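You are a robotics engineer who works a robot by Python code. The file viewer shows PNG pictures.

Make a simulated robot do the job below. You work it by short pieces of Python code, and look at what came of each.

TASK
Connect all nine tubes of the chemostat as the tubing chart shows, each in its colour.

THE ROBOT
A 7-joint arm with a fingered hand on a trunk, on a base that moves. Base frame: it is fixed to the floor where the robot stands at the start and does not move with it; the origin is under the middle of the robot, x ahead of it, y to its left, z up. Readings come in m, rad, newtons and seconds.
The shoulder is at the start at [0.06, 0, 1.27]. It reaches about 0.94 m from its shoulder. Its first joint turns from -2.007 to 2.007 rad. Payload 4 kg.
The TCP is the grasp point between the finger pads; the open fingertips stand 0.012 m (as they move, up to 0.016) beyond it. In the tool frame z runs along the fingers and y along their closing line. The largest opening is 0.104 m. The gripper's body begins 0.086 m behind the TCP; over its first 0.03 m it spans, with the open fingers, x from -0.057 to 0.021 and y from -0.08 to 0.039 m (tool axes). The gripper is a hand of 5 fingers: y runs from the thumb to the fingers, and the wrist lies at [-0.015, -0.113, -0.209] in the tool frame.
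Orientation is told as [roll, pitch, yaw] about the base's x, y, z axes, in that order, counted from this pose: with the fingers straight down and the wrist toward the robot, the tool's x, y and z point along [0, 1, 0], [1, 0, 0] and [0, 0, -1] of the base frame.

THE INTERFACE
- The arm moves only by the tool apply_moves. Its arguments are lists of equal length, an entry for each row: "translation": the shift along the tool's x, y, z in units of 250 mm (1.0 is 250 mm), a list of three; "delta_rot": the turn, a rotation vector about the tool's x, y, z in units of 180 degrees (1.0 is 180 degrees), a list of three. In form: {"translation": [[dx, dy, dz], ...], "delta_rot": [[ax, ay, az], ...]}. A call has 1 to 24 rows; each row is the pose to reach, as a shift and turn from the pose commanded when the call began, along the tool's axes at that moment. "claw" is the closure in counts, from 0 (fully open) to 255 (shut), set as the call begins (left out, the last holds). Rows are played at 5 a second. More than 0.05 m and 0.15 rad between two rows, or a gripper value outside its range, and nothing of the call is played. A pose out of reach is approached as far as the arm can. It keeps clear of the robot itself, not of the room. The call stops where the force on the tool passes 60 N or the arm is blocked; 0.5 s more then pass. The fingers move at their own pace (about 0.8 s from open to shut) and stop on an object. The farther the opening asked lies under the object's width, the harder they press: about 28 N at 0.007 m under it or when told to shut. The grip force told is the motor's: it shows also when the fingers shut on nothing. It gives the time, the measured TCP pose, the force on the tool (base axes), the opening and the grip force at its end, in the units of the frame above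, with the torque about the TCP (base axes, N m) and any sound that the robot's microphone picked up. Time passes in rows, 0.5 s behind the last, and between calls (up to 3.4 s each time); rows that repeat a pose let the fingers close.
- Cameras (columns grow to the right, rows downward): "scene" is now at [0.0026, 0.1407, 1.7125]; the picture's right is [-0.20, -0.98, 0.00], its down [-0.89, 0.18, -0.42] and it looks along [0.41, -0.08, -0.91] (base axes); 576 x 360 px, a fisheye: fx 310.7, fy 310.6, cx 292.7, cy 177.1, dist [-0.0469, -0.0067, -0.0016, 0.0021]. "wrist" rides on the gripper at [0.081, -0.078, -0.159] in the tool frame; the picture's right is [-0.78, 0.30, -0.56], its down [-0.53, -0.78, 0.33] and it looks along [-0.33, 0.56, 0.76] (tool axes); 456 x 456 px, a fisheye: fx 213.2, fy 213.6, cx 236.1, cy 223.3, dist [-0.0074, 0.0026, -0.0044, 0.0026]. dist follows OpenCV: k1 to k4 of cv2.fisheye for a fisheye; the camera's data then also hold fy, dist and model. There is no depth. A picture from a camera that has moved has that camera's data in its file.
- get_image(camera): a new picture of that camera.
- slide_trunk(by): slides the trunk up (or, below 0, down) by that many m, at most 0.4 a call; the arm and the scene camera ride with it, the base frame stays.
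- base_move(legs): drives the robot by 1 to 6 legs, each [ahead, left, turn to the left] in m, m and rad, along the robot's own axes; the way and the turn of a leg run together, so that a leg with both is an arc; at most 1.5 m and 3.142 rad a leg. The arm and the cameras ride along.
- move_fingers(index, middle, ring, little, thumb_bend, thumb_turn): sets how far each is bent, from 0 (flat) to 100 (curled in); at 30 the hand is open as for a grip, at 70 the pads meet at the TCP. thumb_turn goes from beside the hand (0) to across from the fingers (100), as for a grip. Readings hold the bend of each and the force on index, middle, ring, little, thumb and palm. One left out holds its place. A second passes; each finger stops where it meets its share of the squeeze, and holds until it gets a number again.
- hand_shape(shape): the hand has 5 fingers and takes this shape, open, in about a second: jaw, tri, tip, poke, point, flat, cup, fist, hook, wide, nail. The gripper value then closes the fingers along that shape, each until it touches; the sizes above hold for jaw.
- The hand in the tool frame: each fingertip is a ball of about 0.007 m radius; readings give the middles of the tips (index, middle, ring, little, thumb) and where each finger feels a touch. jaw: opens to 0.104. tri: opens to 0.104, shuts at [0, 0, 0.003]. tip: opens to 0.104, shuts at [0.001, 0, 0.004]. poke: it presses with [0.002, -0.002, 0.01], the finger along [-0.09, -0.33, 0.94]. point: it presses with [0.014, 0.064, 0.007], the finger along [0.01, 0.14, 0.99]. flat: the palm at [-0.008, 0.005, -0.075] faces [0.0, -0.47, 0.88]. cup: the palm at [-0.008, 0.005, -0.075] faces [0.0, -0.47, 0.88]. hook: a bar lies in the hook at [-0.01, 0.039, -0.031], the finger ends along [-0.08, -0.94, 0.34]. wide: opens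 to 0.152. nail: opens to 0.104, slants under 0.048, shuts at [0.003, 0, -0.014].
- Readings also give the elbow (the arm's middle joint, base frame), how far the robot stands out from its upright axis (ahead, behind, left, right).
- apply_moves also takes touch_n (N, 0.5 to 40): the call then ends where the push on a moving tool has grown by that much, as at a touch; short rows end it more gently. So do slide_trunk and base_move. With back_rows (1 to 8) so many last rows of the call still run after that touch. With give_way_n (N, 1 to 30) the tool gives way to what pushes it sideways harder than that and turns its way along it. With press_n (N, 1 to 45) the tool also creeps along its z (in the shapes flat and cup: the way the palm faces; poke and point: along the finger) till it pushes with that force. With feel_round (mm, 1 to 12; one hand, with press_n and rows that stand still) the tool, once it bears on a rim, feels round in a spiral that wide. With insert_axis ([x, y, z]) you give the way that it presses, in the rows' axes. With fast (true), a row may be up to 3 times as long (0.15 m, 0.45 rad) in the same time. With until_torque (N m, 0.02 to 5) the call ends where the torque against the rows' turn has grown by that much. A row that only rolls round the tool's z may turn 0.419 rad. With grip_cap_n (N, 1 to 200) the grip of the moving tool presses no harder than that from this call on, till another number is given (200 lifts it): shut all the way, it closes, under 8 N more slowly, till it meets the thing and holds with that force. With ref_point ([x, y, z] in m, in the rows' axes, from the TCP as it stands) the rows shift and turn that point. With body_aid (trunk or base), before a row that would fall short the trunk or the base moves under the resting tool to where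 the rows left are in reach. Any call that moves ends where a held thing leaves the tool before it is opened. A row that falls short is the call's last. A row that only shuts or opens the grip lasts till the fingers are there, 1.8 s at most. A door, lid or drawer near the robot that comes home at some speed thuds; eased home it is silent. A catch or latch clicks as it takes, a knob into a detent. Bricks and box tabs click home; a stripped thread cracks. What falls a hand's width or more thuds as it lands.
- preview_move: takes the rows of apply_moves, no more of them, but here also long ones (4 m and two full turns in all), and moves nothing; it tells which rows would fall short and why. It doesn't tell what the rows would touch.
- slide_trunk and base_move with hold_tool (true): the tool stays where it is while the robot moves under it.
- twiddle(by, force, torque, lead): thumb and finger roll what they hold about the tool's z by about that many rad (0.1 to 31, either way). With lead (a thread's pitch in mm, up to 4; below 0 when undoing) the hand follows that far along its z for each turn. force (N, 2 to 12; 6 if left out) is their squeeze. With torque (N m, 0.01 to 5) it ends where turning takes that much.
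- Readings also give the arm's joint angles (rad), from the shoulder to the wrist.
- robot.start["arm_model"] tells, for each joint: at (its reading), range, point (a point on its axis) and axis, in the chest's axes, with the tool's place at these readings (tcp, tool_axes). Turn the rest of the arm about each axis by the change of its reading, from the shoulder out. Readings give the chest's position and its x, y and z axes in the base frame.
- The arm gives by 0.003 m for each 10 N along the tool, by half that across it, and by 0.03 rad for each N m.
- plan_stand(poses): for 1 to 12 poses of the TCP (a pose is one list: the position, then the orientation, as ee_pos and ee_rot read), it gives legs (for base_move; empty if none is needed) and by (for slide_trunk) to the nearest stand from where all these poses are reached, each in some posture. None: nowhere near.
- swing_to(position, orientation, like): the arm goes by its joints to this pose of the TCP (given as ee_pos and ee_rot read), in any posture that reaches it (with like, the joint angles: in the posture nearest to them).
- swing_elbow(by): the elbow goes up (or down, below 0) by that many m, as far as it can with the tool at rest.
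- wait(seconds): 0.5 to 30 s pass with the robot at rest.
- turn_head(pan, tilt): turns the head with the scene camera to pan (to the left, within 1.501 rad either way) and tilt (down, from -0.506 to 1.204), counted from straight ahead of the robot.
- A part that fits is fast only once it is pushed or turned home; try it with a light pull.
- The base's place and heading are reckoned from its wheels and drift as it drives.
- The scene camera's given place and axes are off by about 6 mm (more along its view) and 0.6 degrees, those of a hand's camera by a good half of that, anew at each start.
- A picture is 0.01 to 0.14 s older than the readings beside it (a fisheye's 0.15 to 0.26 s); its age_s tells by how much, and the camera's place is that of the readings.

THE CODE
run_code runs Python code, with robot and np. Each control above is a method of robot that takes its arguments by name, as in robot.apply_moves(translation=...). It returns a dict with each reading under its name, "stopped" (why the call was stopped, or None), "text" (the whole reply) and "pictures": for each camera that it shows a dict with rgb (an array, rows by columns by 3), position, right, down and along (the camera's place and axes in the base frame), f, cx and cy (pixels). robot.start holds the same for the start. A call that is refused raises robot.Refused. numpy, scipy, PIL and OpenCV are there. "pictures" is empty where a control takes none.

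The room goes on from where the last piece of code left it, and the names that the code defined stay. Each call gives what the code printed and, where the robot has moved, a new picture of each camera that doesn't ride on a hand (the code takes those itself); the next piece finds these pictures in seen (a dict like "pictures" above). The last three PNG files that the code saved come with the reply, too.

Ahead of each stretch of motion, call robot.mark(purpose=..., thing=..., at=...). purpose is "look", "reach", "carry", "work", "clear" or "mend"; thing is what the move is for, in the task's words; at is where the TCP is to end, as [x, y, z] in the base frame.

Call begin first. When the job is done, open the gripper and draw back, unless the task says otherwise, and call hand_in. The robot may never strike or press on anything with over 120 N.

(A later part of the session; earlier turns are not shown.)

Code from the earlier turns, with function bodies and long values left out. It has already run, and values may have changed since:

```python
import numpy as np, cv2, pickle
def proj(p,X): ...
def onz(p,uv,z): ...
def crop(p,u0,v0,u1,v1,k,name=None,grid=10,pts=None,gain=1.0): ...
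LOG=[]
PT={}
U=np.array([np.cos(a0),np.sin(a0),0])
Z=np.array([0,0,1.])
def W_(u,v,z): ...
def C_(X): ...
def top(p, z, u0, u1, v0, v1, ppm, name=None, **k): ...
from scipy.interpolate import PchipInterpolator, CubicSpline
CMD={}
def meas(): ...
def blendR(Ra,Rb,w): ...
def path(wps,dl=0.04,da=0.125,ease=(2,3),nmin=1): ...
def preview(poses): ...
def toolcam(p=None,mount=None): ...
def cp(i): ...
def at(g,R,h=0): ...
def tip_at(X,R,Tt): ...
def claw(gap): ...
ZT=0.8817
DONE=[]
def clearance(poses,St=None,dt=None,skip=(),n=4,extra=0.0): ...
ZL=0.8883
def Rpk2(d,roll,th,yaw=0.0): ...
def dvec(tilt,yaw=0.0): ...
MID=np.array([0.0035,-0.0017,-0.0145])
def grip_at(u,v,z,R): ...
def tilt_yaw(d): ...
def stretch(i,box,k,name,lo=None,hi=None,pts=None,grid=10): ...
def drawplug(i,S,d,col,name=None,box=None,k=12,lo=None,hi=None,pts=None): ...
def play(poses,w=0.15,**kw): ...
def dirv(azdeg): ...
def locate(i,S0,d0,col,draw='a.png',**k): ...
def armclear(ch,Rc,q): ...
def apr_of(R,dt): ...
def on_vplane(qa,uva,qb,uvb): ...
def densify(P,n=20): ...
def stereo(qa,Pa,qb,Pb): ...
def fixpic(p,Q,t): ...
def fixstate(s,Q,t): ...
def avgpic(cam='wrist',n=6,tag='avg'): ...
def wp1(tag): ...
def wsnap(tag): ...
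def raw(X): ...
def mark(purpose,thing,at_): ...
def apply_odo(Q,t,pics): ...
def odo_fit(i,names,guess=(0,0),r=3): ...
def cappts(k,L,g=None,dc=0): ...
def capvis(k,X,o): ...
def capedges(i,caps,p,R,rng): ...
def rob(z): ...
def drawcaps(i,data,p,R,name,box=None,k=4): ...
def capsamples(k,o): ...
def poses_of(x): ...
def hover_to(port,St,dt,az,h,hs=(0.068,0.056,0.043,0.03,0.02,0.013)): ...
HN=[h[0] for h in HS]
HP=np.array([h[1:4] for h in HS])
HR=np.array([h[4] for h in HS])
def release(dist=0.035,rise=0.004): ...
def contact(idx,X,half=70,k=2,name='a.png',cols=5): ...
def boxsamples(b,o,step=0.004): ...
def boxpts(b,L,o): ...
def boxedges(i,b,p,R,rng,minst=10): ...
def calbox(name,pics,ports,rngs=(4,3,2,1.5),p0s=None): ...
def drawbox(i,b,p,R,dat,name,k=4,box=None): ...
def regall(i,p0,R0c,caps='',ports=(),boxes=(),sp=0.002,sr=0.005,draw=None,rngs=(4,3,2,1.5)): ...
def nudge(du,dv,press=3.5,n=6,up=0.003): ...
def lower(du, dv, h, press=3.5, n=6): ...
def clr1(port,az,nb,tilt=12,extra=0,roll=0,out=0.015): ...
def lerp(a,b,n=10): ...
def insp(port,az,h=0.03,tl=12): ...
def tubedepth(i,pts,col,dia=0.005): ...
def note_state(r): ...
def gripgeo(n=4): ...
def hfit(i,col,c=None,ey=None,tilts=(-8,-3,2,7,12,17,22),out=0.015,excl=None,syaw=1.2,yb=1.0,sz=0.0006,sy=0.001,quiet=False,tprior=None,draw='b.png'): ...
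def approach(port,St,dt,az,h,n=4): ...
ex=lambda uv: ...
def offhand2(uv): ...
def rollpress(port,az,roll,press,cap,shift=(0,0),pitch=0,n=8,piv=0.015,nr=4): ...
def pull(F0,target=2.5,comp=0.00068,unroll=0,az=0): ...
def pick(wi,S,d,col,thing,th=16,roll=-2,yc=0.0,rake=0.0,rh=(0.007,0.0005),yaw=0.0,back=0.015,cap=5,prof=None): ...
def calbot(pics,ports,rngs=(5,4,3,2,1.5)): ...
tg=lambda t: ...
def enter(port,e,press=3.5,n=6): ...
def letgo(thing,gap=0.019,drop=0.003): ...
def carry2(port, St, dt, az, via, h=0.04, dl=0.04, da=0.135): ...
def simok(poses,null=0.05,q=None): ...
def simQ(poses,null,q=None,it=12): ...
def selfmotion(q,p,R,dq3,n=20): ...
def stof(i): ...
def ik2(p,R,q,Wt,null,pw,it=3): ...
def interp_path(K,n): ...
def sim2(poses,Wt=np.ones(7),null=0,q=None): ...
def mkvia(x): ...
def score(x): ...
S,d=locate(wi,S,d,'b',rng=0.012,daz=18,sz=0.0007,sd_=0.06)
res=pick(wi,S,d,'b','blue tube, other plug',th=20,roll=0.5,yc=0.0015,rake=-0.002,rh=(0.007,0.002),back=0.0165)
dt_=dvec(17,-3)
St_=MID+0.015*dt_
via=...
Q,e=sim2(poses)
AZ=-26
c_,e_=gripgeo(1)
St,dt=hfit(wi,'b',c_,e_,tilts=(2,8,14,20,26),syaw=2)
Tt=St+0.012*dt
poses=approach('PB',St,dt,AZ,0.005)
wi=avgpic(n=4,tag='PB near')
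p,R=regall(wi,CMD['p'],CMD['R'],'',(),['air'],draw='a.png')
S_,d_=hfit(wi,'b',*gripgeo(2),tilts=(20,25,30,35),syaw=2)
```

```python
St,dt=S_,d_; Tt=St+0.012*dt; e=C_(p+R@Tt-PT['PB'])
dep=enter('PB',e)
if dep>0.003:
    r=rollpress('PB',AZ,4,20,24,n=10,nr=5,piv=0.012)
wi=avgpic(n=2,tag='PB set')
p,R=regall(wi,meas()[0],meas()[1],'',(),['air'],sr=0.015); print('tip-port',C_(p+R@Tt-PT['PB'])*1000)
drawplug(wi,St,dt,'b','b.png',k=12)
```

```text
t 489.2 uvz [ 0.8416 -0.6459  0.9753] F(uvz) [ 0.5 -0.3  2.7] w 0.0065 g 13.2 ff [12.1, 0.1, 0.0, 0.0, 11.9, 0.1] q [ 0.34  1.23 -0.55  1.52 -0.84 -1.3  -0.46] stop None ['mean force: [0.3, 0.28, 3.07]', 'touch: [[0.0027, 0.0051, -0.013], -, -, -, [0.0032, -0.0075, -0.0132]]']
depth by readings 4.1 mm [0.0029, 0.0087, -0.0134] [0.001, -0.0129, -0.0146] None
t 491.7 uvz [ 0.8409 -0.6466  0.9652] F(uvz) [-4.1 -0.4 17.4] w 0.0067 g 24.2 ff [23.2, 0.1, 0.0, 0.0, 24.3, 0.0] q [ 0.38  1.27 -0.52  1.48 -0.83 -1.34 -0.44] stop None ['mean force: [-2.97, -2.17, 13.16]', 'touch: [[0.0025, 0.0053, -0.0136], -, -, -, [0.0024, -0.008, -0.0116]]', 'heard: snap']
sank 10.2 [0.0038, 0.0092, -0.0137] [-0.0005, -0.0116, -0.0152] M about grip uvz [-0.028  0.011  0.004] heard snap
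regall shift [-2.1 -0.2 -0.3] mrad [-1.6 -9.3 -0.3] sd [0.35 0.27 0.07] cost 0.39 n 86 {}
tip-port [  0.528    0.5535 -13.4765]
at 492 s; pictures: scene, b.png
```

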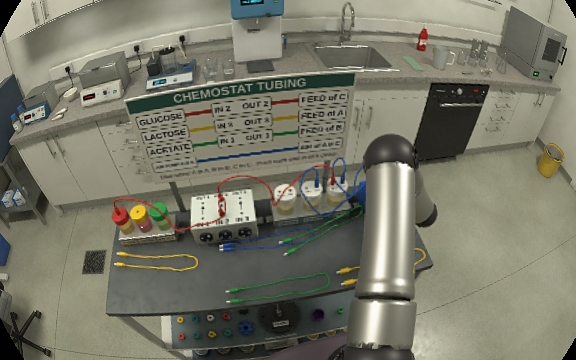

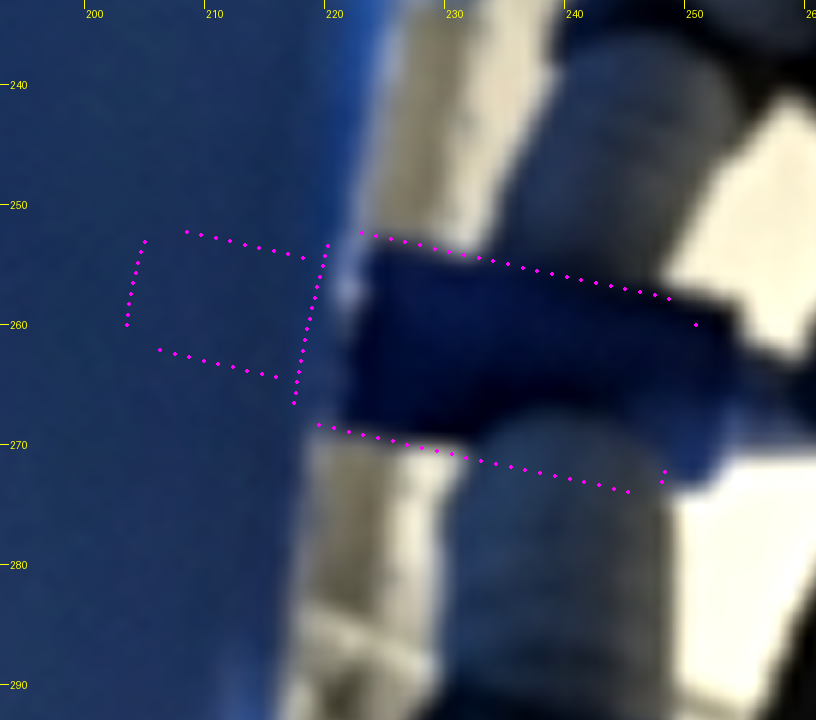

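```python
mark('work','light pull on the blue tube at AIR PUMP B',CMD['p']+0.004*Z)
CMD['p']=CMD['p']-0.001*U
r=pull(17.4,unroll=3,az=AZ,comp=0.0006); DONE.append('PB')
held=r['mean force'][2]<-1.5 and not r.get('heard')
si=avgpic('scene',6)
top(cp(si),ZL,0.62,0.90,-0.56,-0.16,3200,'a.png',grid=0.02,gain=1.3)
if held:
    S=W_(0.687,-0.300,ZL); d=dirv(111)
    Rp=Rpk2(d,-2,19); g=S-0.016*d; hov=at(g,Rp,0.028)
    p0,R0c=letgo('blue tube at AIR PUMP B',gap=0.018,drop=0.003)
    wps=[(p0-0.035*dirv(AZ)+0.006*Z,R0c),grip_at(0.715,-0.56,1.0,blendR(R0c,Rp,0.2)),grip_at(0.675,-0.43,0.995,blendR(R0c,Rp,0.65)),grip_at(0.686,-0.33,0.955,blendR(R0c,Rp,0.96)),hov]
    poses=path(wps,dl=0.035,da=0.135,ease=(2,2)); print(len(poses)); cl=clearance(poses[1:]); print(np.round(sim2(poses)[0][::4],2))
    mark('reach','green tube, front plug',at(g,Rp)[0])
    r=play(poses,w=0.8,claw=claw(0.018))
    wi=avgpic(n=3,tag='hover g2b')
    S,d=locate(wi,S,d,'g',rng=0.012,daz=18,sz=0.0007,sd_=0.06,draw='b.png')
    crop(cp(wi),0,0,456,456,2.2,'w.png',grid=50,gain=1.1)
```

```text
t 493.5 uvz [ 0.8409 -0.6454  0.9674] F(uvz) [-2.5 -0.6 -3.1] w 0.0061 g 9.0 ff [10.8, 0.0, 0.0, 0.0, 11.6, 0.0] q [ 0.35  1.24 -0.54  1.5  -0.84 -1.31 -0.46] stop None ['mean force: [-2.38, -0.78, -2.45]', 'touch: [[0.0027, 0.0055, -0.0132], -, -, -, [0.002, -0.008, -0.0153]]']
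   err mm [  1.9   0.2 -10.2] mrad [ 3.3  1.8 -2.1]
rose 2.2 None mean F [-2.38, -0.78, -2.45] [0.0038, 0.0092, -0.0137]
t 494.5 uvz [ 0.8423 -0.6445  0.9657] F(uvz) [-2.8 -1.  -0.5] w 0.0194 g 0.0 ff [0.0, 0.4, 0.0, 0.1, 0.0, 0.1] q [ 0.35  1.25 -0.53  1.5  -0.84 -1.31 -0.46] stop None ['touch: [-, [-0.012, 0.0034, -0.0244], -, -, -]']
   err mm [1.4 0.9 0.8] mrad [ 0.9 -1.1  1.9]
16
clearance: ['air/ttip row0 12mm', 'plug PB/itip row0 22mm', 'table/itip row14 28mm', 'plug PC/tip_ row0 44mm']
[[ 0.35  1.25 -0.53  1.5  -0.84 -1.31 -0.46]
 [ 0.29  1.07 -0.57  1.88 -0.89 -1.38 -0.48]
 [ 0.13  0.82 -0.55  2.13 -1.04 -1.1  -0.  ]
 [ 0.02  0.77 -0.4   2.11 -1.2  -0.86  0.66]
 [-0.    0.99 -0.27  1.97 -1.16 -0.83  0.91]]
t 498.9 uvz [ 0.6927 -0.3129  0.8996] F(uvz) [0.  0.3 0.5] w 0.0187 g 0.1 ff [0.0, 0.0, 0.1, 0.1, 0.1, 0.0] q [ 0.    0.99 -0.27  1.97 -1.16 -0.84  0.9 ] stop None []
   err mm [-0.5 -0.6 -2.2] mrad [-1.8 -0.4  4.1]
search score 1.28
lying S [ 0.6864 -0.2996  0.887 ] az 107.1 el -5.9 cost 0.32
at 499 s; pictures: scene, a.png, b.png, w.png
```

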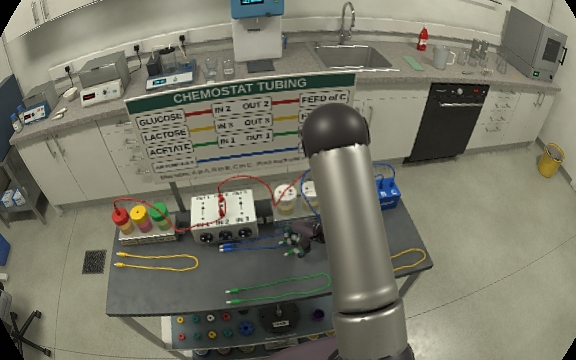

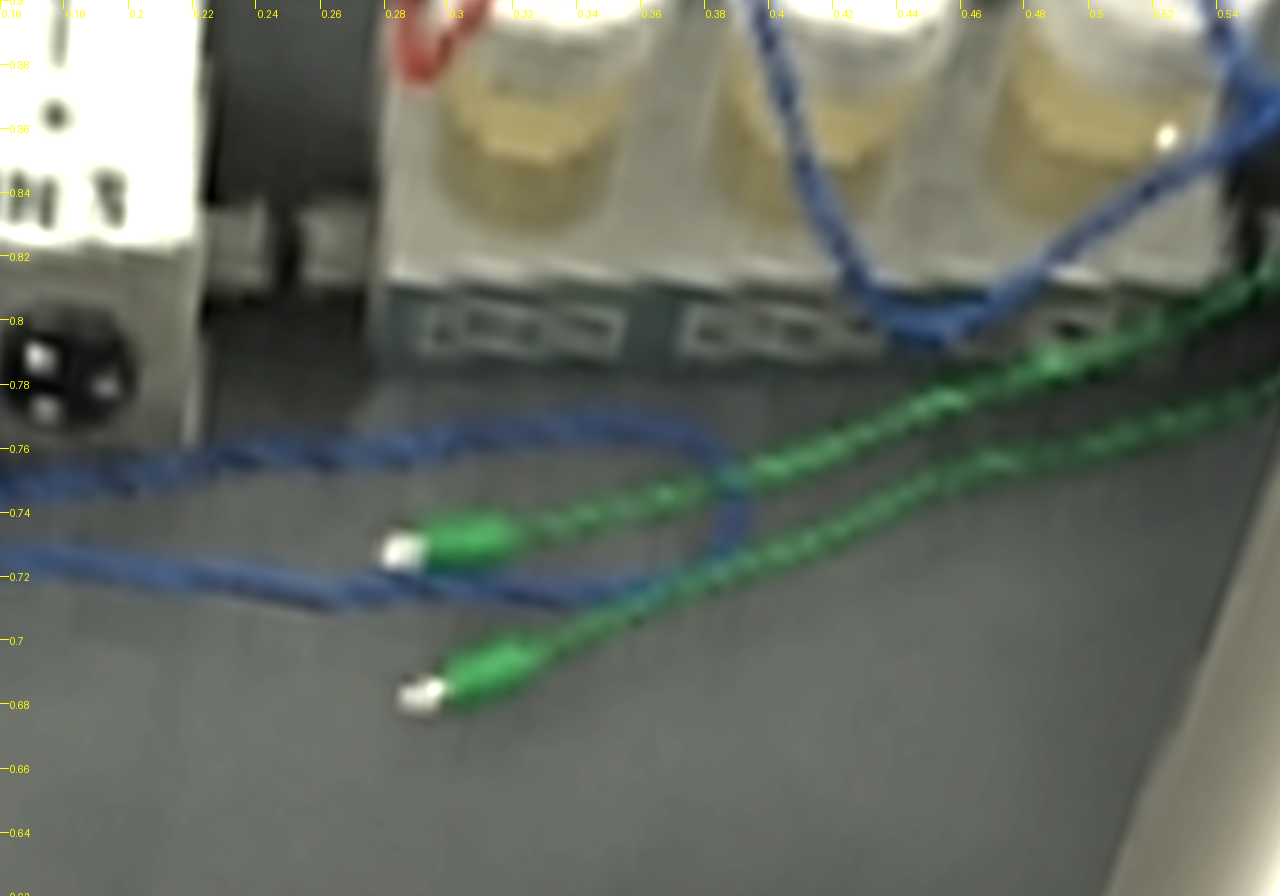

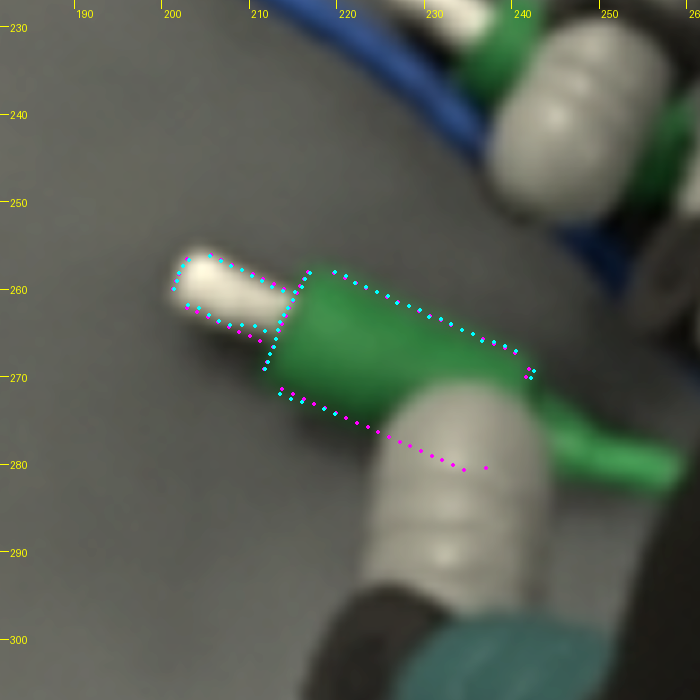

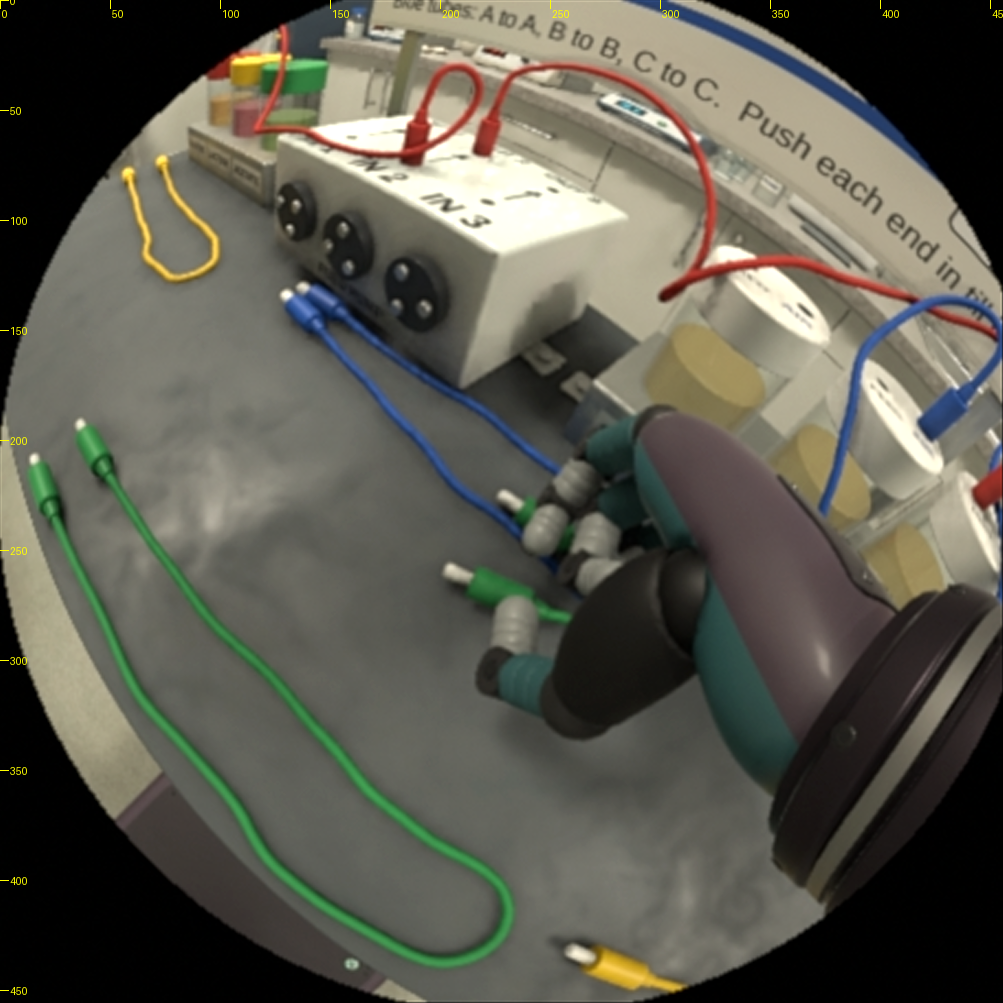

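```python
stretch(si,(265,150,365,230),12,'s.png',lo=10,hi=255,pts=proj(cp(si),[PT['FB'],PT['AA'],PT['FA']]))
stretch(wi,(290,100,456,260),6,'a.png',lo=10,hi=255,pts=proj(cp(wi),[PT['FB'],PT['AA'],PT['FA']]))
Bl=np.array([onz(cp(wi),uv,ZT+0.0025).reshape(3) for uv in [(220,229),(230,237),(236,244),(250,256)]]); print(C_(Bl))
dh=d*[1,1,0]; dh/=np.linalg.norm(dh); ey_=np.cross(dh,Z); g0=S-0.016*dh
print('blue tube in plug frame (along, lateral) mm',np.round(np.c_[(Bl-g0)@dh,(Bl-g0)@ey_]*1000,1))
```

```text
[[ 0.7195 -0.2786  0.8842]
 [ 0.7203 -0.2915  0.8842]
 [ 0.7188 -0.3007  0.8842]
 [ 0.719  -0.3189  0.8842]]
blue tube in plug frame (along, lateral) mm [[ 26.3  37.8]
 [ 13.7  34.8]
 [  5.4  30.6]
 [-12.1  25.5]]
at 499 s; pictures: s.png, a.png
```

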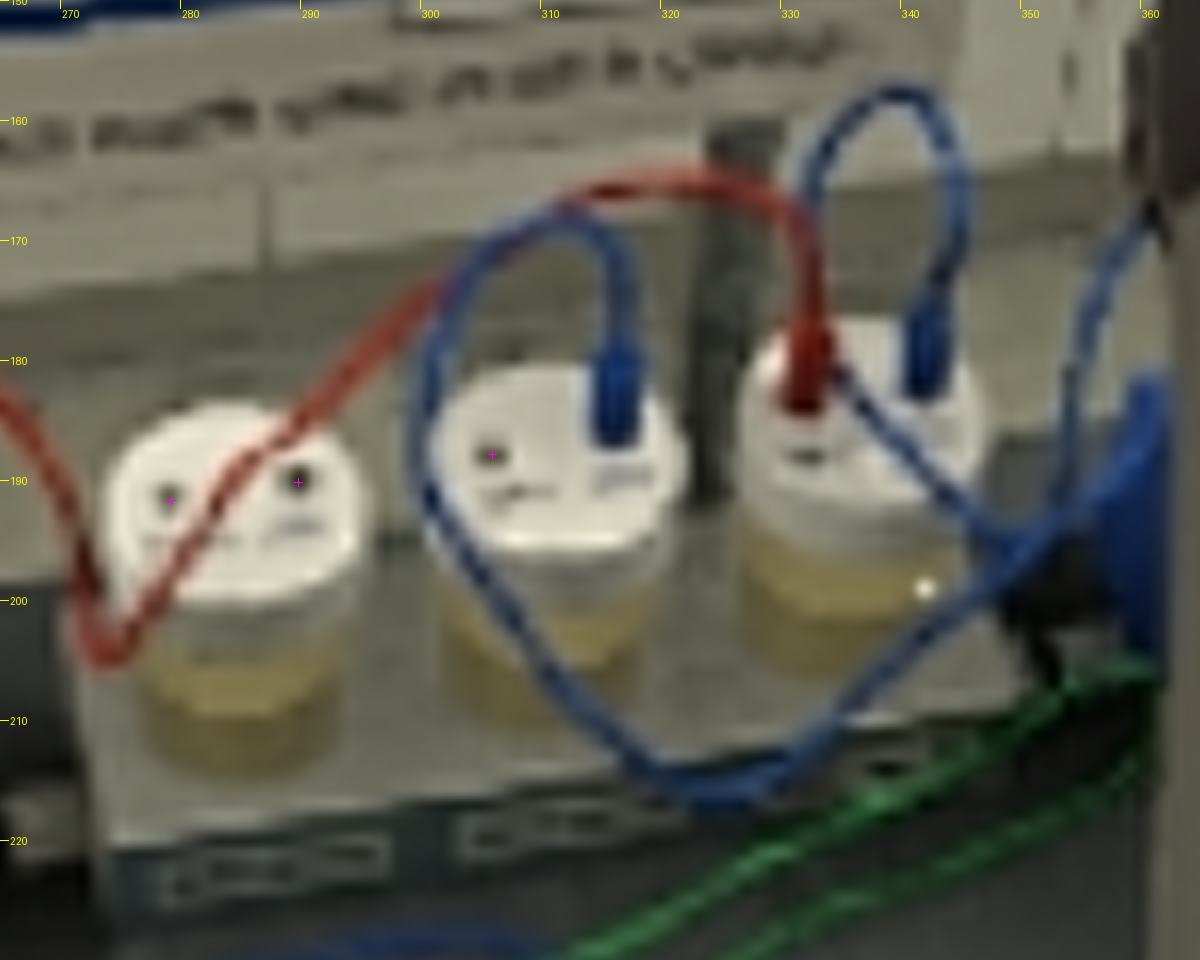

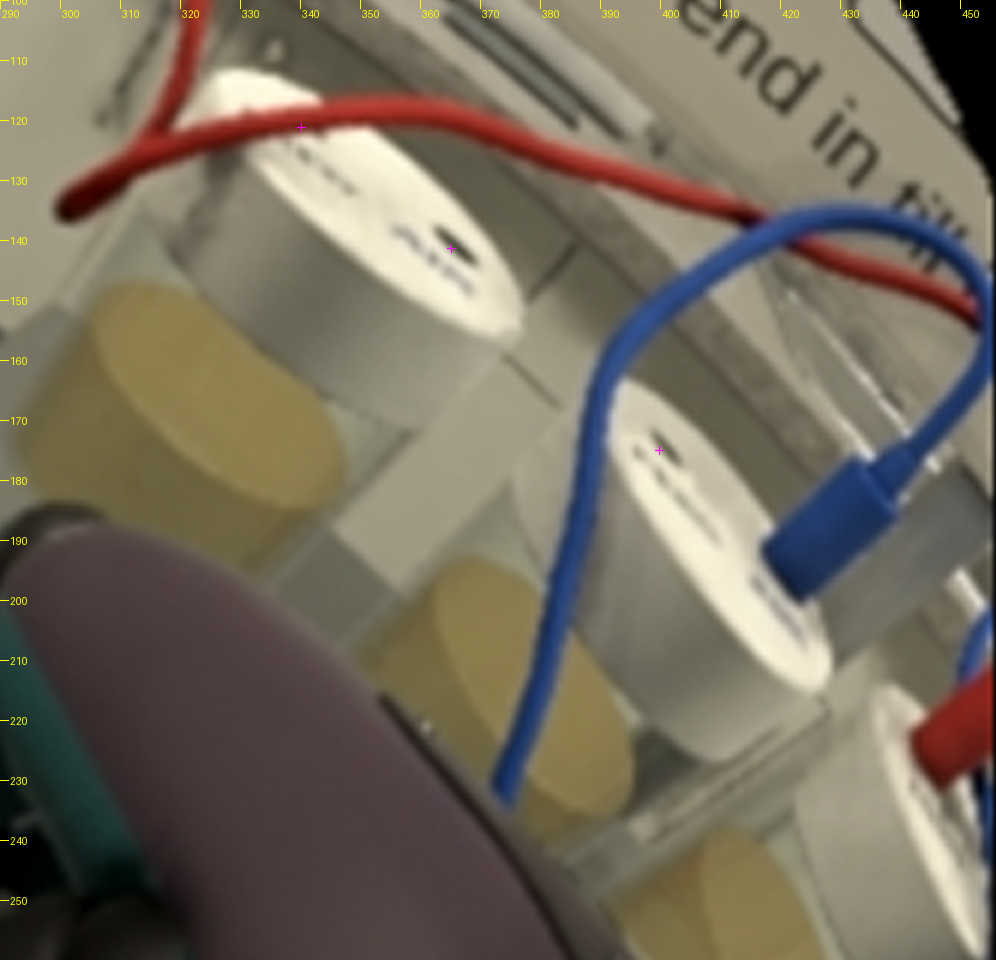

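```python
B1=stereo(cp(si),[(316.5,172),(312.5,168),(306,171.5),(301.5,179),(300,187),(302,194),(307,201.5),(313,209)],cp(wi),[(442,175),(453,162),(452,147),(443,138.5),(429,135.5),(415,140),(402,149),(392,160),(388,178),(384,196),(379,215),(374,231)])
for az in (-45,-38,-30,-22,-15):
    print(az,clr1('FB',az,['AB','FC'],tilt=15),clr1('FB',az,['AB'],tilt=25))
    for h in (-0.012,0.005,0.03):
        ps=insp('FB',az,h,15); X=ps[0]+HP@ps[1].T; X=np.vstack([X,[PT['FB']+(h+k)*Z for k in(0.0,0.02,0.04,0.06)]]); nm=HN+['plug']*4; rr=np.r_[HR,0.004,0.0065,0.005,0.003]
        Bd=PchipInterpolator(np.arange(len(B1)),B1)(np.linspace(0,len(B1)-1,60)); D_=np.linalg.norm(X[:,None]-Bd[None],axis=2)-rr[:,None]-0.0025
        o=np.argsort(D_.min(1))[:4]; print('    h',h,['%s %.0f'%(nm[i],D_[i].min()*1000) for i in o])
```

```text
(316.5, 172) [ 0.836 -0.417  1.06 ] miss 0.1 27
(312.5, 168) [ 0.848 -0.407  1.067] miss 0.2 48
(306, 171.5) [ 0.958 -0.418  0.944] miss 0.1 169
(301.5, 179) [ 0.885 -0.384  0.988] miss 0.0 148
(300, 187) [ 0.827 -0.366  1.016] miss 1.1 132
(302, 194) [ 0.769 -0.359  1.051] miss 0.0 93
(307, 201.5) [ 0.794 -0.381  0.984] miss 0.1 196
(313, 209) [ 0.782 -0.398  0.958] miss 3.0 239
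-45 {'AB': 'tip_ 12', 'FC': 'tprox 53'} {'AB': 'tip_ 11'}
    h -0.012 ['tmeta -8', 'tbase -4', 'palm 1', 'itip 2']
    h 0.005 ['tbase -7', 'tmeta -3', 'palm 3', 'plug 12']
    h 0.03 ['tmeta 12', 'tbase 16', 'palm 16', 'ttip 16']
-38 {'AB': 'tip_ 9', 'FC': 'tprox 49'} {'AB': 'tip_ 8'}
    h -0.012 ['palm -5', 'tbase -4', 'tmeta -0', 'itip 1']
    h 0.005 ['tbase -5', 'palm -3', 'tmeta 3', 'palm 10']
    h 0.03 ['palm 12', 'ttip 15', 'tip_ 16', 'tbase 16']
-30 {'AB': 'tip_ 5', 'FC': 'tprox 44'} {'AB': 'tip_ 5'}
    h -0.012 ['palm -6', 'palm -0', 'itip 1', 'tbase 2']
    h 0.005 ['palm -5', 'tbase 3', 'palm 3', 'palm 9']
    h 0.03 ['palm 11', 'tip_ 13', 'ttip 14', 'palm 16']
-22 {'AB': 'tip_ 2', 'FC': 'tprox 40'} {'AB': 'tip_ 2'}
    h -0.012 ['palm -2', 'palm -2', 'palm -1', 'itip 0']
    h 0.005 ['palm -5', 'palm -1', 'imcp 9', 'palm 11']
    h 0.03 ['tip_ 9', 'palm 9', 'ttip 12', 'tprox 14']
-15 {'AB': 'tip_ -1', 'FC': 'tprox 36'} {'AB': 'tip_ -1'}
    h -0.012 ['palm -7', 'palm -5', 'itip -0', 'idip 1']
    h 0.005 ['palm -12', 'imcp 2', 'palm 5', 'palm 7']
    h 0.03 ['palm 5', 'tip_ 6', 'tprox 10', 'ttip 11']
at 499 s; pictures: none, as the robot has not moved
```

```python
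res=pick(wi,S,d,'g','green tube, front plug',th=16,roll=-1.5,yc=-0.002,rake=0.002,rh=(0.007,0.002),back=0.016)
if res: wi,St,dt=res
dt_=dvec(17,-3); St_=MID+0.015*dt_; AZ=-33
via=[(0.08,0.688,-0.313,0.90,108,4,0),(0.32,0.675,-0.325,0.985,118,35,0),(0.6,0.70,-0.36,1.04,136,70,0),(0.8,0.775,-0.392,1.052,146,88,0)]
poses=carry2('FB',St_,dt_,AZ,via,dl=0.03,da=0.125,h=0.018); print(len(poses)); cl=clearance(poses[3:],St,dt,n=4); Q,e=sim2(poses); print(np.round(Q[::3],2),e)
```

```text
t 501.6 uvz [ 0.6889 -0.3151  0.8746] F(uvz) [-0.3 -1.  -0.9] w 0.0183 g 0.0 ff [0.0, 0.1, 0.0, 0.1, 0.1, 0.0] q [-0.04  1.05 -0.26  1.99 -0.96 -0.81  0.78] stop stopped in row 9: the force on the tool changed by as much as was asked; the commanded pose now lies on the row's line, as far along as the tool got ["stopped in row 9: the force on the tool changed by as much as was asked; the commanded pose now lies on the row's line, as far along as the tool got"]
pinch centre off goal mm [ 1.  -0.8  0.4] None
t 503.8 uvz [ 0.6898 -0.3151  0.8738] F(uvz) [0.6 0.4 3.2] w 0.0094 g 4.7 ff [4.2, 0.0, 0.0, 0.0, 4.3, 0.0] q [-0.03  1.05 -0.26  1.98 -0.96 -0.81  0.78] stop None ['mean force: [0.48, 0.1, 2.74]', 'touch: [[0.0034, 0.0051, -0.0141], -, -, -, [0.0032, -0.0065, -0.0152]]']
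[0.0039, 0.0112, -0.0144] [0.002, -0.0132, -0.0158] [[0.0034, 0.0051, -0.0141], None, None, None, [0.0032, -0.0065, -0.0152]]
contact middle [  3.3  -0.7 -14.6]
  start 16: tilt 20.6 yaw -4.2 out 16.9 tip [30.3 -4.1 -3.9] prior [-0.1 -0.1  0.   0.9] score 0.89
  start 20: tilt 19.3 yaw -5.0 out 17.0 tip [30.6 -4.5 -4.4] prior [-0.  -0.  -0.3  0.4] score 0.88
best tilt 19.3 yaw -5.0 tip [30.6 -4.5 -4.4] score 0.88
start [110.1   1.1   2.4] end mismatch 0.0 0.0
20
clearance: ['plug AB/tip_ row16 11mm', 'vB/plugtip row16 15mm', 'vA/plugtip row16 37mm', 'chart/idip row16 43mm']
[[-0.03  1.05 -0.26  1.98 -0.96 -0.81  0.78]
 [-0.19  0.84 -0.32  2.11 -0.87 -0.62  0.73]
 [-0.53  0.71 -0.55  2.24 -0.56 -0.53  0.37]
 [-0.87  0.76 -0.82  2.33 -0.29 -0.61  0.03]
 [-1.    0.94 -0.97  2.39 -0.14 -0.88 -0.19]
 [-0.88  1.21 -0.99  2.3  -0.01 -1.25 -0.33]
 [-0.77  1.31 -1.    2.07  0.01 -1.23 -0.36]] 1.2057414777196702e-12
at 504 s; pictures: scene, b.png
```

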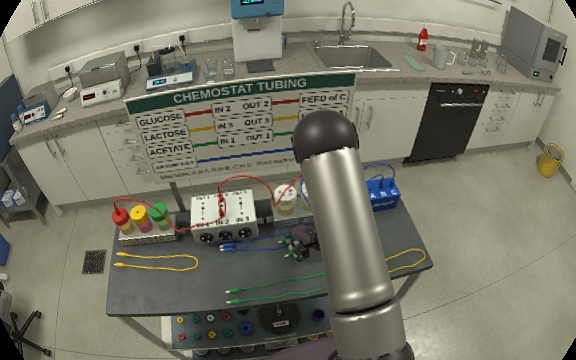

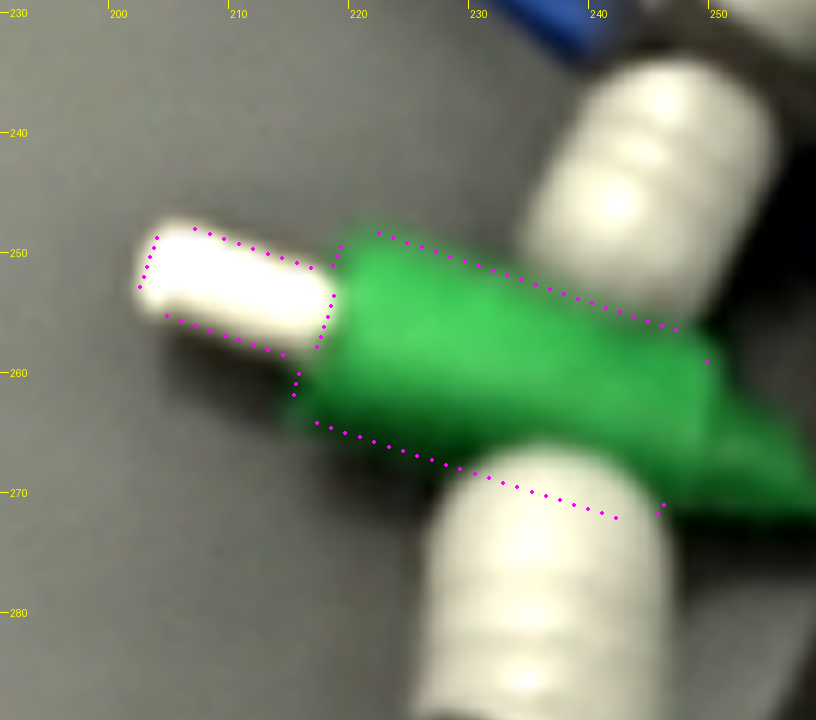

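```python
St_=MID+0.0168*dt_
poses=carry2('FB',St_,dt_,AZ,via,dl=0.03,da=0.125,h=0.018)
r=preview(poses)
if 'every row' in r['text']:
    mark('carry','green tube to FEED of B',insp('FB',AZ,-0.012)[0])
    r=play(poses,claw=255,grip_cap_n=13,w=0.7)
    wi=avgpic(n=3,tag='FB high'); si=avgpic('scene',2)
    crop(cp(wi),0,0,456,456,2.2,'w.png',grid=50,gain=1.1)
    c_,e_=gripgeo(2); print(c_)
    St,dt=hfit(wi,'g',c_,e_,tilts=(2,10,18,26),out=0.0168,syaw=1.6)
    p,R=regall(wi,CMD['p'],CMD['R'],'ABC',(),draw='a.png',rngs=(5,4,3,2,1.5))
    print('tip-port',C_(p+R@(St+0.012*dt)-PT['FB'])*1000,C_(R@dt))
```

```text
start [110.1   1.1   2.4] end mismatch 0.0 0.0
20 rows; every row is in reach
fingertips at the last pose, as now bent (base frame): [[0.921, -0.038, 1.05], [0.881, -0.045, 1.074], [0.878, -0.048, 1.091], [0.877, -0.048, 1.104], [0.915, -0.061, 1.051]]
t 508.4 uvz [ 0.847  -0.3916  1.0483] F(uvz) [-1.6 -0.1  0.2] w 0.0068 g 12.4 ff [11.7, 0.0, 0.0, 0.0, 11.5, 0.0] q [-0.74  1.32 -1.01  2.    0.   -1.19 -0.36] stop None ['touch: [[0.002, 0.0055, -0.0129], -, -, -, [0.003, -0.0067, -0.0139]]']
   err mm [ 2.   1.7 -0.4] mrad [-0.8 -1.8  3.7]
[ 0.0029 -0.0006 -0.014 ]
  start 2: tilt -10.2 yaw -2.2 out 17.7 tip [ 32.1  -2.5 -18.6] prior [ 0.4 -0.  -0.3  0. ] score 1.59
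  start 10: tilt 13.1 yaw -4.3 out 17.1 tip [31.1 -4.6 -6.5] prior [-0.5  0.4 -0.6  0. ] score 0.44
  start 18: tilt 13.2 yaw -4.3 out 17.1 tip [31.1 -4.6 -6.5] prior [-0.5  0.4 -0.6  0. ] score 0.43
  start 26: tilt 13.4 yaw -4.3 out 17.1 tip [31.  -4.5 -6.4] prior [-0.5  0.5 -0.6  0. ] score 0.44
best tilt 13.2 yaw -4.3 tip [31.1 -4.6 -6.5] score 0.43
regall shift [-1.7 -0.4 -1.3] mrad [ 1.8 -3.7  2.3] sd [0.15 0.09 0.07] cost 0.57 n 129 {}
tip-port [-1.2882 -0.1243 16.3797] [-0.0633  0.0193 -0.9978]
at 508 s; pictures: scene, w.png, b.png, a.png
```

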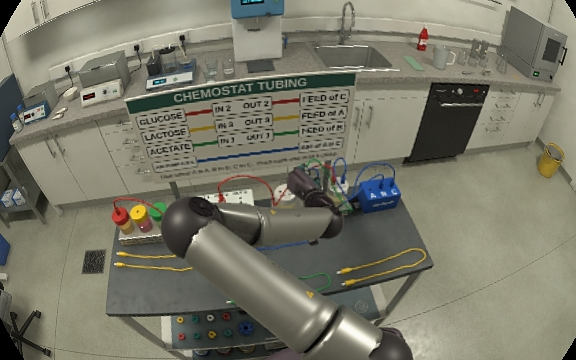

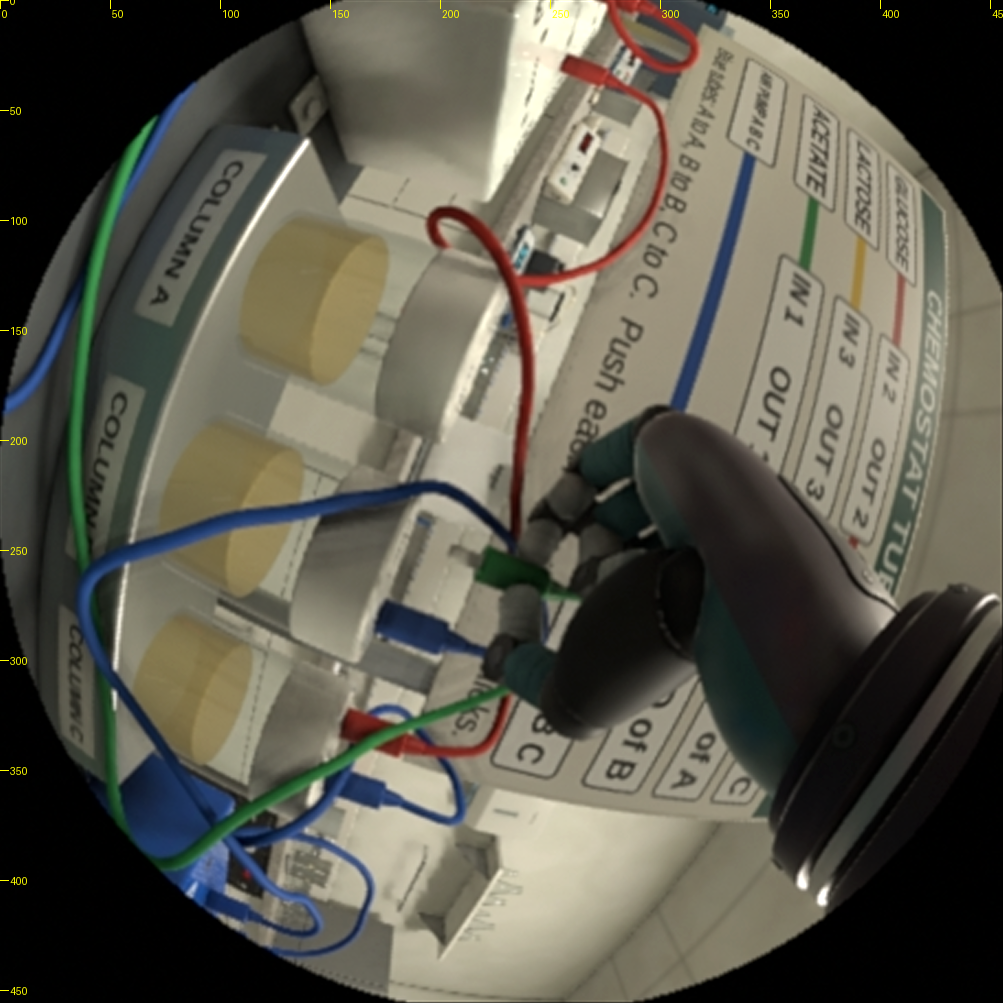

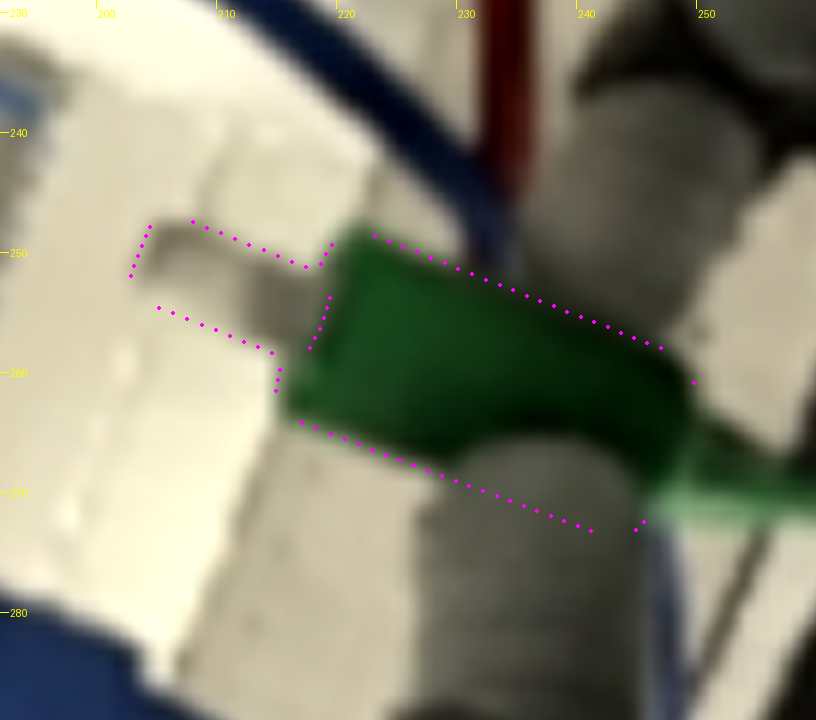

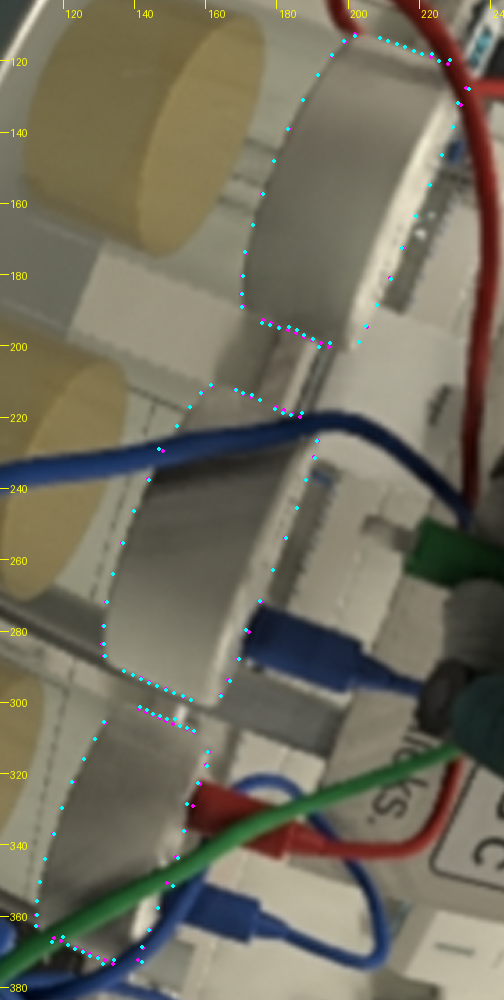

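```python
def near(port,col,az,thing,reg,h=0.005,out=None,**kw):
    global wi,p,R,St,dt,Tt
    CMD['p']=p.copy(); CMD['R']=blendR(CMD['R'],R,0.7); Tt=St+0.012*dt
    poses=approach(port,St,dt,az,h); clearance(poses+[tip_at(PT[port]-0.012*Z,poses[-1][1],Tt)],n=3)
    mark('work',thing,poses[-1][0]-(h+0.012)*Z)
    r=play(poses,w=0); wi=avgpic(n=4,tag=port+' near')
    crop(cp(wi),100,100,340,360,4,'w.png',grid=50,gain=1.1)
    return r
def refit(port,col,reg,n=2,**kw):
    global p,R,S_,d_
    p,R=regall(wi,CMD['p'],CMD['R'],*reg); c_,e_=gripgeo(n); print(np.round(c_*1000,1),np.round(e_,3)); t=tilt_yaw(dt)[0]
    S_,d_=hfit(wi,col,c_,e_,tilts=(t-4,t,t+3),out=(St-c_)@dt,**kw); print('tip-port',C_(p+R@(S_+0.012*d_)-PT[port])*1000,C_(R@d_))
r=near('FB','g',AZ,'green tube into FEED of B',None)
refit('FB','g',('ABC',))
```

```text
clearance: ['vB/tprox row5 8mm', 'plug AB/tip_ row2 8mm', 'vA/idip row5 13mm']
t 509.6 uvz [ 0.8461 -0.3933  1.0395] F(uvz) [-0.7 -0.4  0.1] w 0.0068 g 13.1 ff [11.5, 0.1, 0.0, 0.0, 11.4, 0.0] q [-0.74  1.38 -0.97  1.99  0.13 -1.24 -0.42] stop None ['touch: [[0.0036, 0.0061, -0.0128], -, -, -, [0.0038, -0.0071, -0.0143]]']
   err mm [ 2.  -1.3  2.8] mrad [-4.7  0.2 -3.8]
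regall shift [ 1.  -1.3  1. ] mrad [-2.4 -0.5 -2.7] sd [0.21 0.1  0.15] cost 0.67 n 125 {}
[  3.1  -0.6 -13.5] [0.042 0.995 0.092]
  start 9: tilt 15.6 yaw -3.3 out 16.2 tip [30.2 -3.9 -5. ] prior [-0.5  0.4 -0.5  0. ] score 0.57
  start 13: tilt 15.1 yaw -3.4 out 16.3 tip [30.3 -4.  -5.3] prior [-0.5  0.4 -0.6  0. ] score 0.59
  start 16: tilt 15.7 yaw -3.3 out 16.2 tip [30.1 -3.9 -5. ] prior [-0.5  0.4 -0.5  0. ] score 0.58
best tilt 15.6 yaw -3.3 tip [30.2 -3.9 -5. ] score 0.57
tip-port [ 2.7938 -1.7284  6.5404] [ 0.0446 -0.0125 -0.9989]
at 510 s; pictures: scene, w.png, b.png
```

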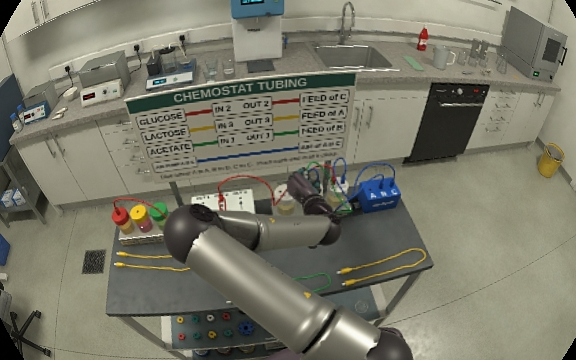

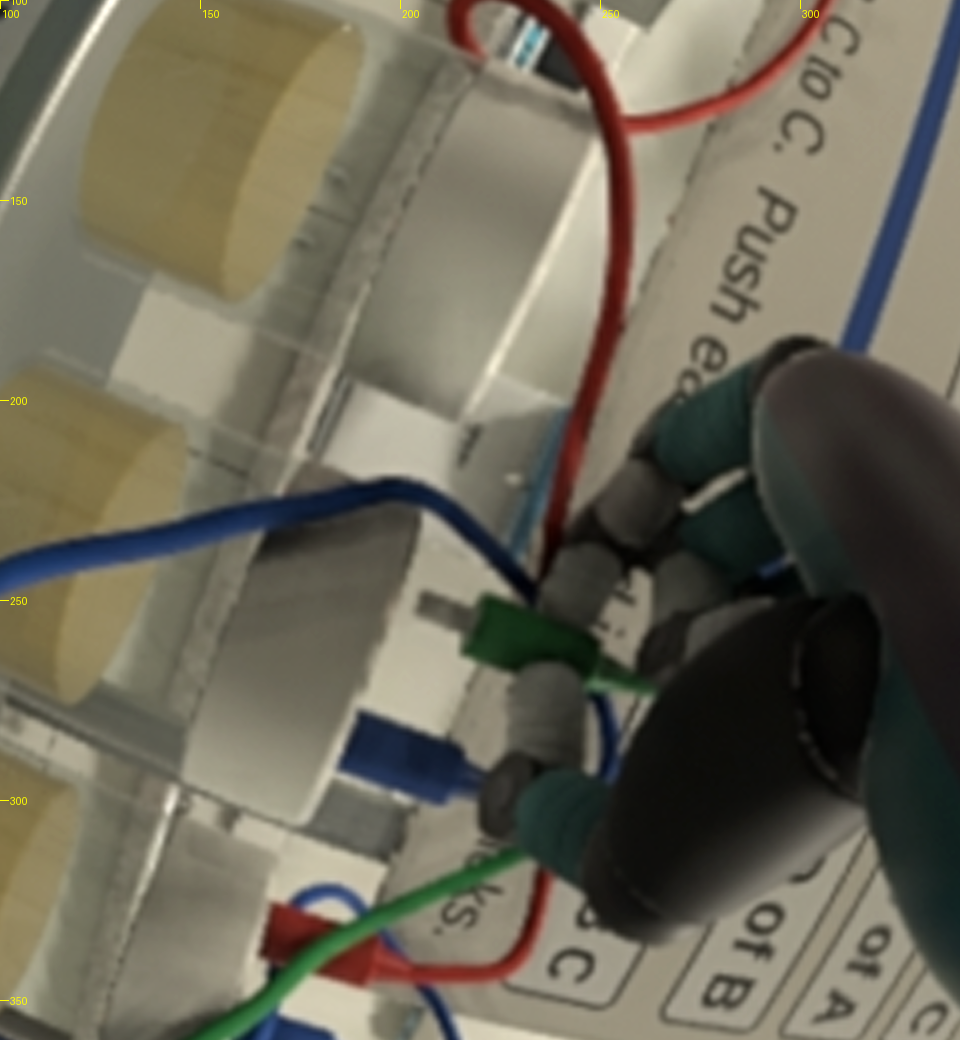

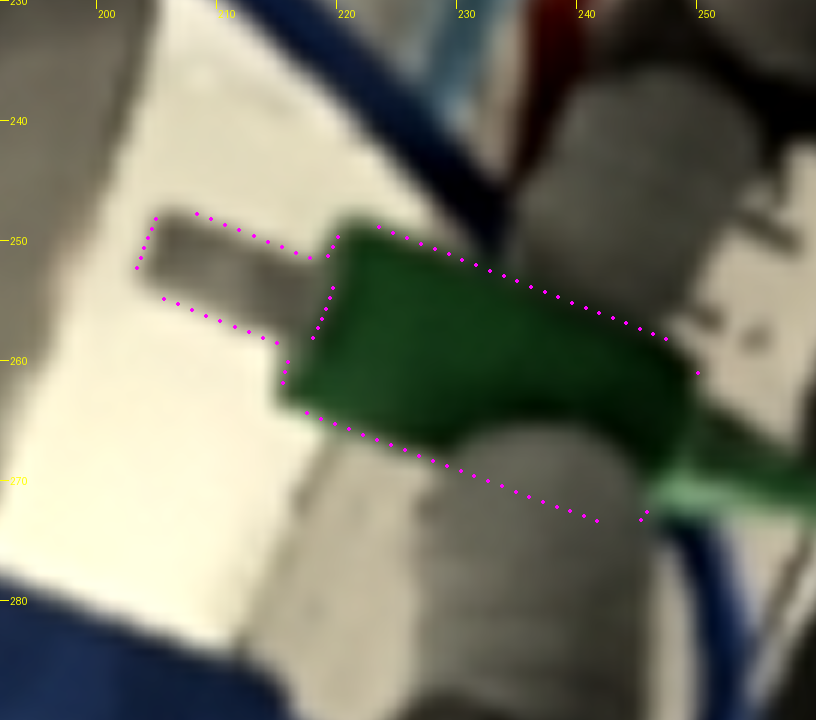

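```python
St=(St+S_)/2; dt=(dt+d_)/np.linalg.norm(dt+d_); Tt=St+0.012*dt; e=C_(p+R@(S_+0.012*d_)-PT['FB']); e2=C_(p+R@Tt-PT['FB']); e2[2]=e[2]-0.0003; print(e2*1000)
dep=enter('FB',e2)
if dep>0.003:
    r=rollpress('FB',AZ,4,20,24,n=10,nr=5,piv=0.012)
wi=avgpic(n=2,tag='FB set')
p,R=regall(wi,meas()[0],meas()[1],'ABC',sr=0.015); print('tip-port',C_(p+R@Tt-PT['FB'])*1000)
drawplug(wi,St,dt,'g','b.png',k=12)
```

```text
[ 1.9344 -1.5215  6.2404]
t 511.5 uvz [ 0.8443 -0.3913  1.0304] F(uvz) [-1.  -0.6  2.7] w 0.0068 g 13.0 ff [11.6, 0.0, 0.1, 0.0, 11.9, 0.0] q [-0.74  1.4  -0.95  1.98  0.16 -1.24 -0.42] stop None ['mean force: [-0.49, -0.75, 3.22]', 'touch: [[0.0026, 0.0053, -0.0132], -, -, -, [0.0032, -0.0068, -0.0126]]']
depth by readings 2.9 mm [0.003, 0.0105, -0.0136] [0.002, -0.0132, -0.0158] None
regall shift [ 1.   0.2 -1.5] mrad [-0.9 -7.6 23.7] sd [0.35 0.14 0.34] cost 0.95 n 82 {}
tip-port [ 2.0948  0.2434 -2.5841]
at 512 s; pictures: scene, b.png
```

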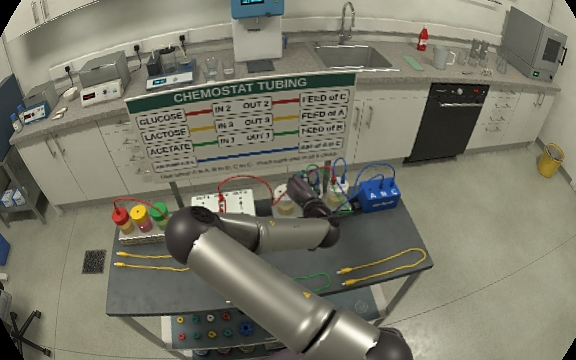

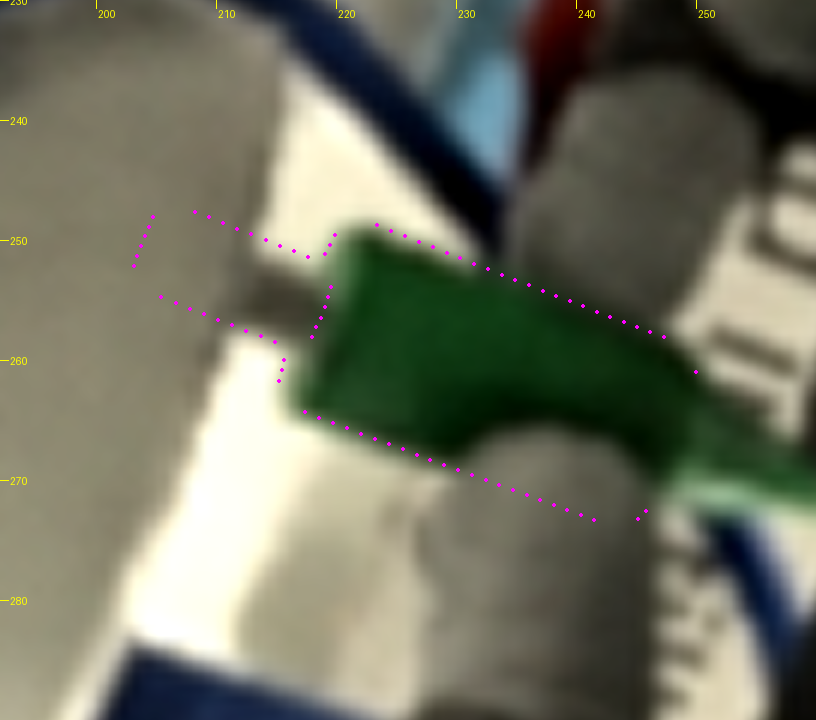

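```python
z0=meas()[0][2]
r=rollpress('FB',AZ,2,7,14,shift=(-0.0006,-0.0005),n=6,nr=3,piv=0.01)
if z0-meas()[0][2]>0.0022:
    r=rollpress('FB',AZ,2.5,20,24,n=9,nr=4,piv=0.012)
wi=avgpic(n=2,tag='FB press')
drawplug(wi,St,dt,'g','b.png',k=12)
```

```text
t 513.0 uvz [ 0.8434 -0.3917  1.0283] F(uvz) [-1.4 -0.1  4.2] w 0.007 g 14.7 ff [12.8, 0.0, 0.0, 0.0, 13.1, 0.0] q [-0.73  1.41 -0.94  1.98  0.18 -1.27 -0.42] stop None ['mean force: [-0.46, -0.29, 3.56]', 'touch: [[0.0025, 0.0049, -0.0135], -, -, -, [0.0024, -0.0074, -0.0128]]']
sank 2.1 [0.003, 0.0105, -0.0136] [0.0021, -0.0125, -0.0151] M about grip uvz [-0.009  0.022  0.009] heard None
at 513 s; pictures: scene, b.png
```

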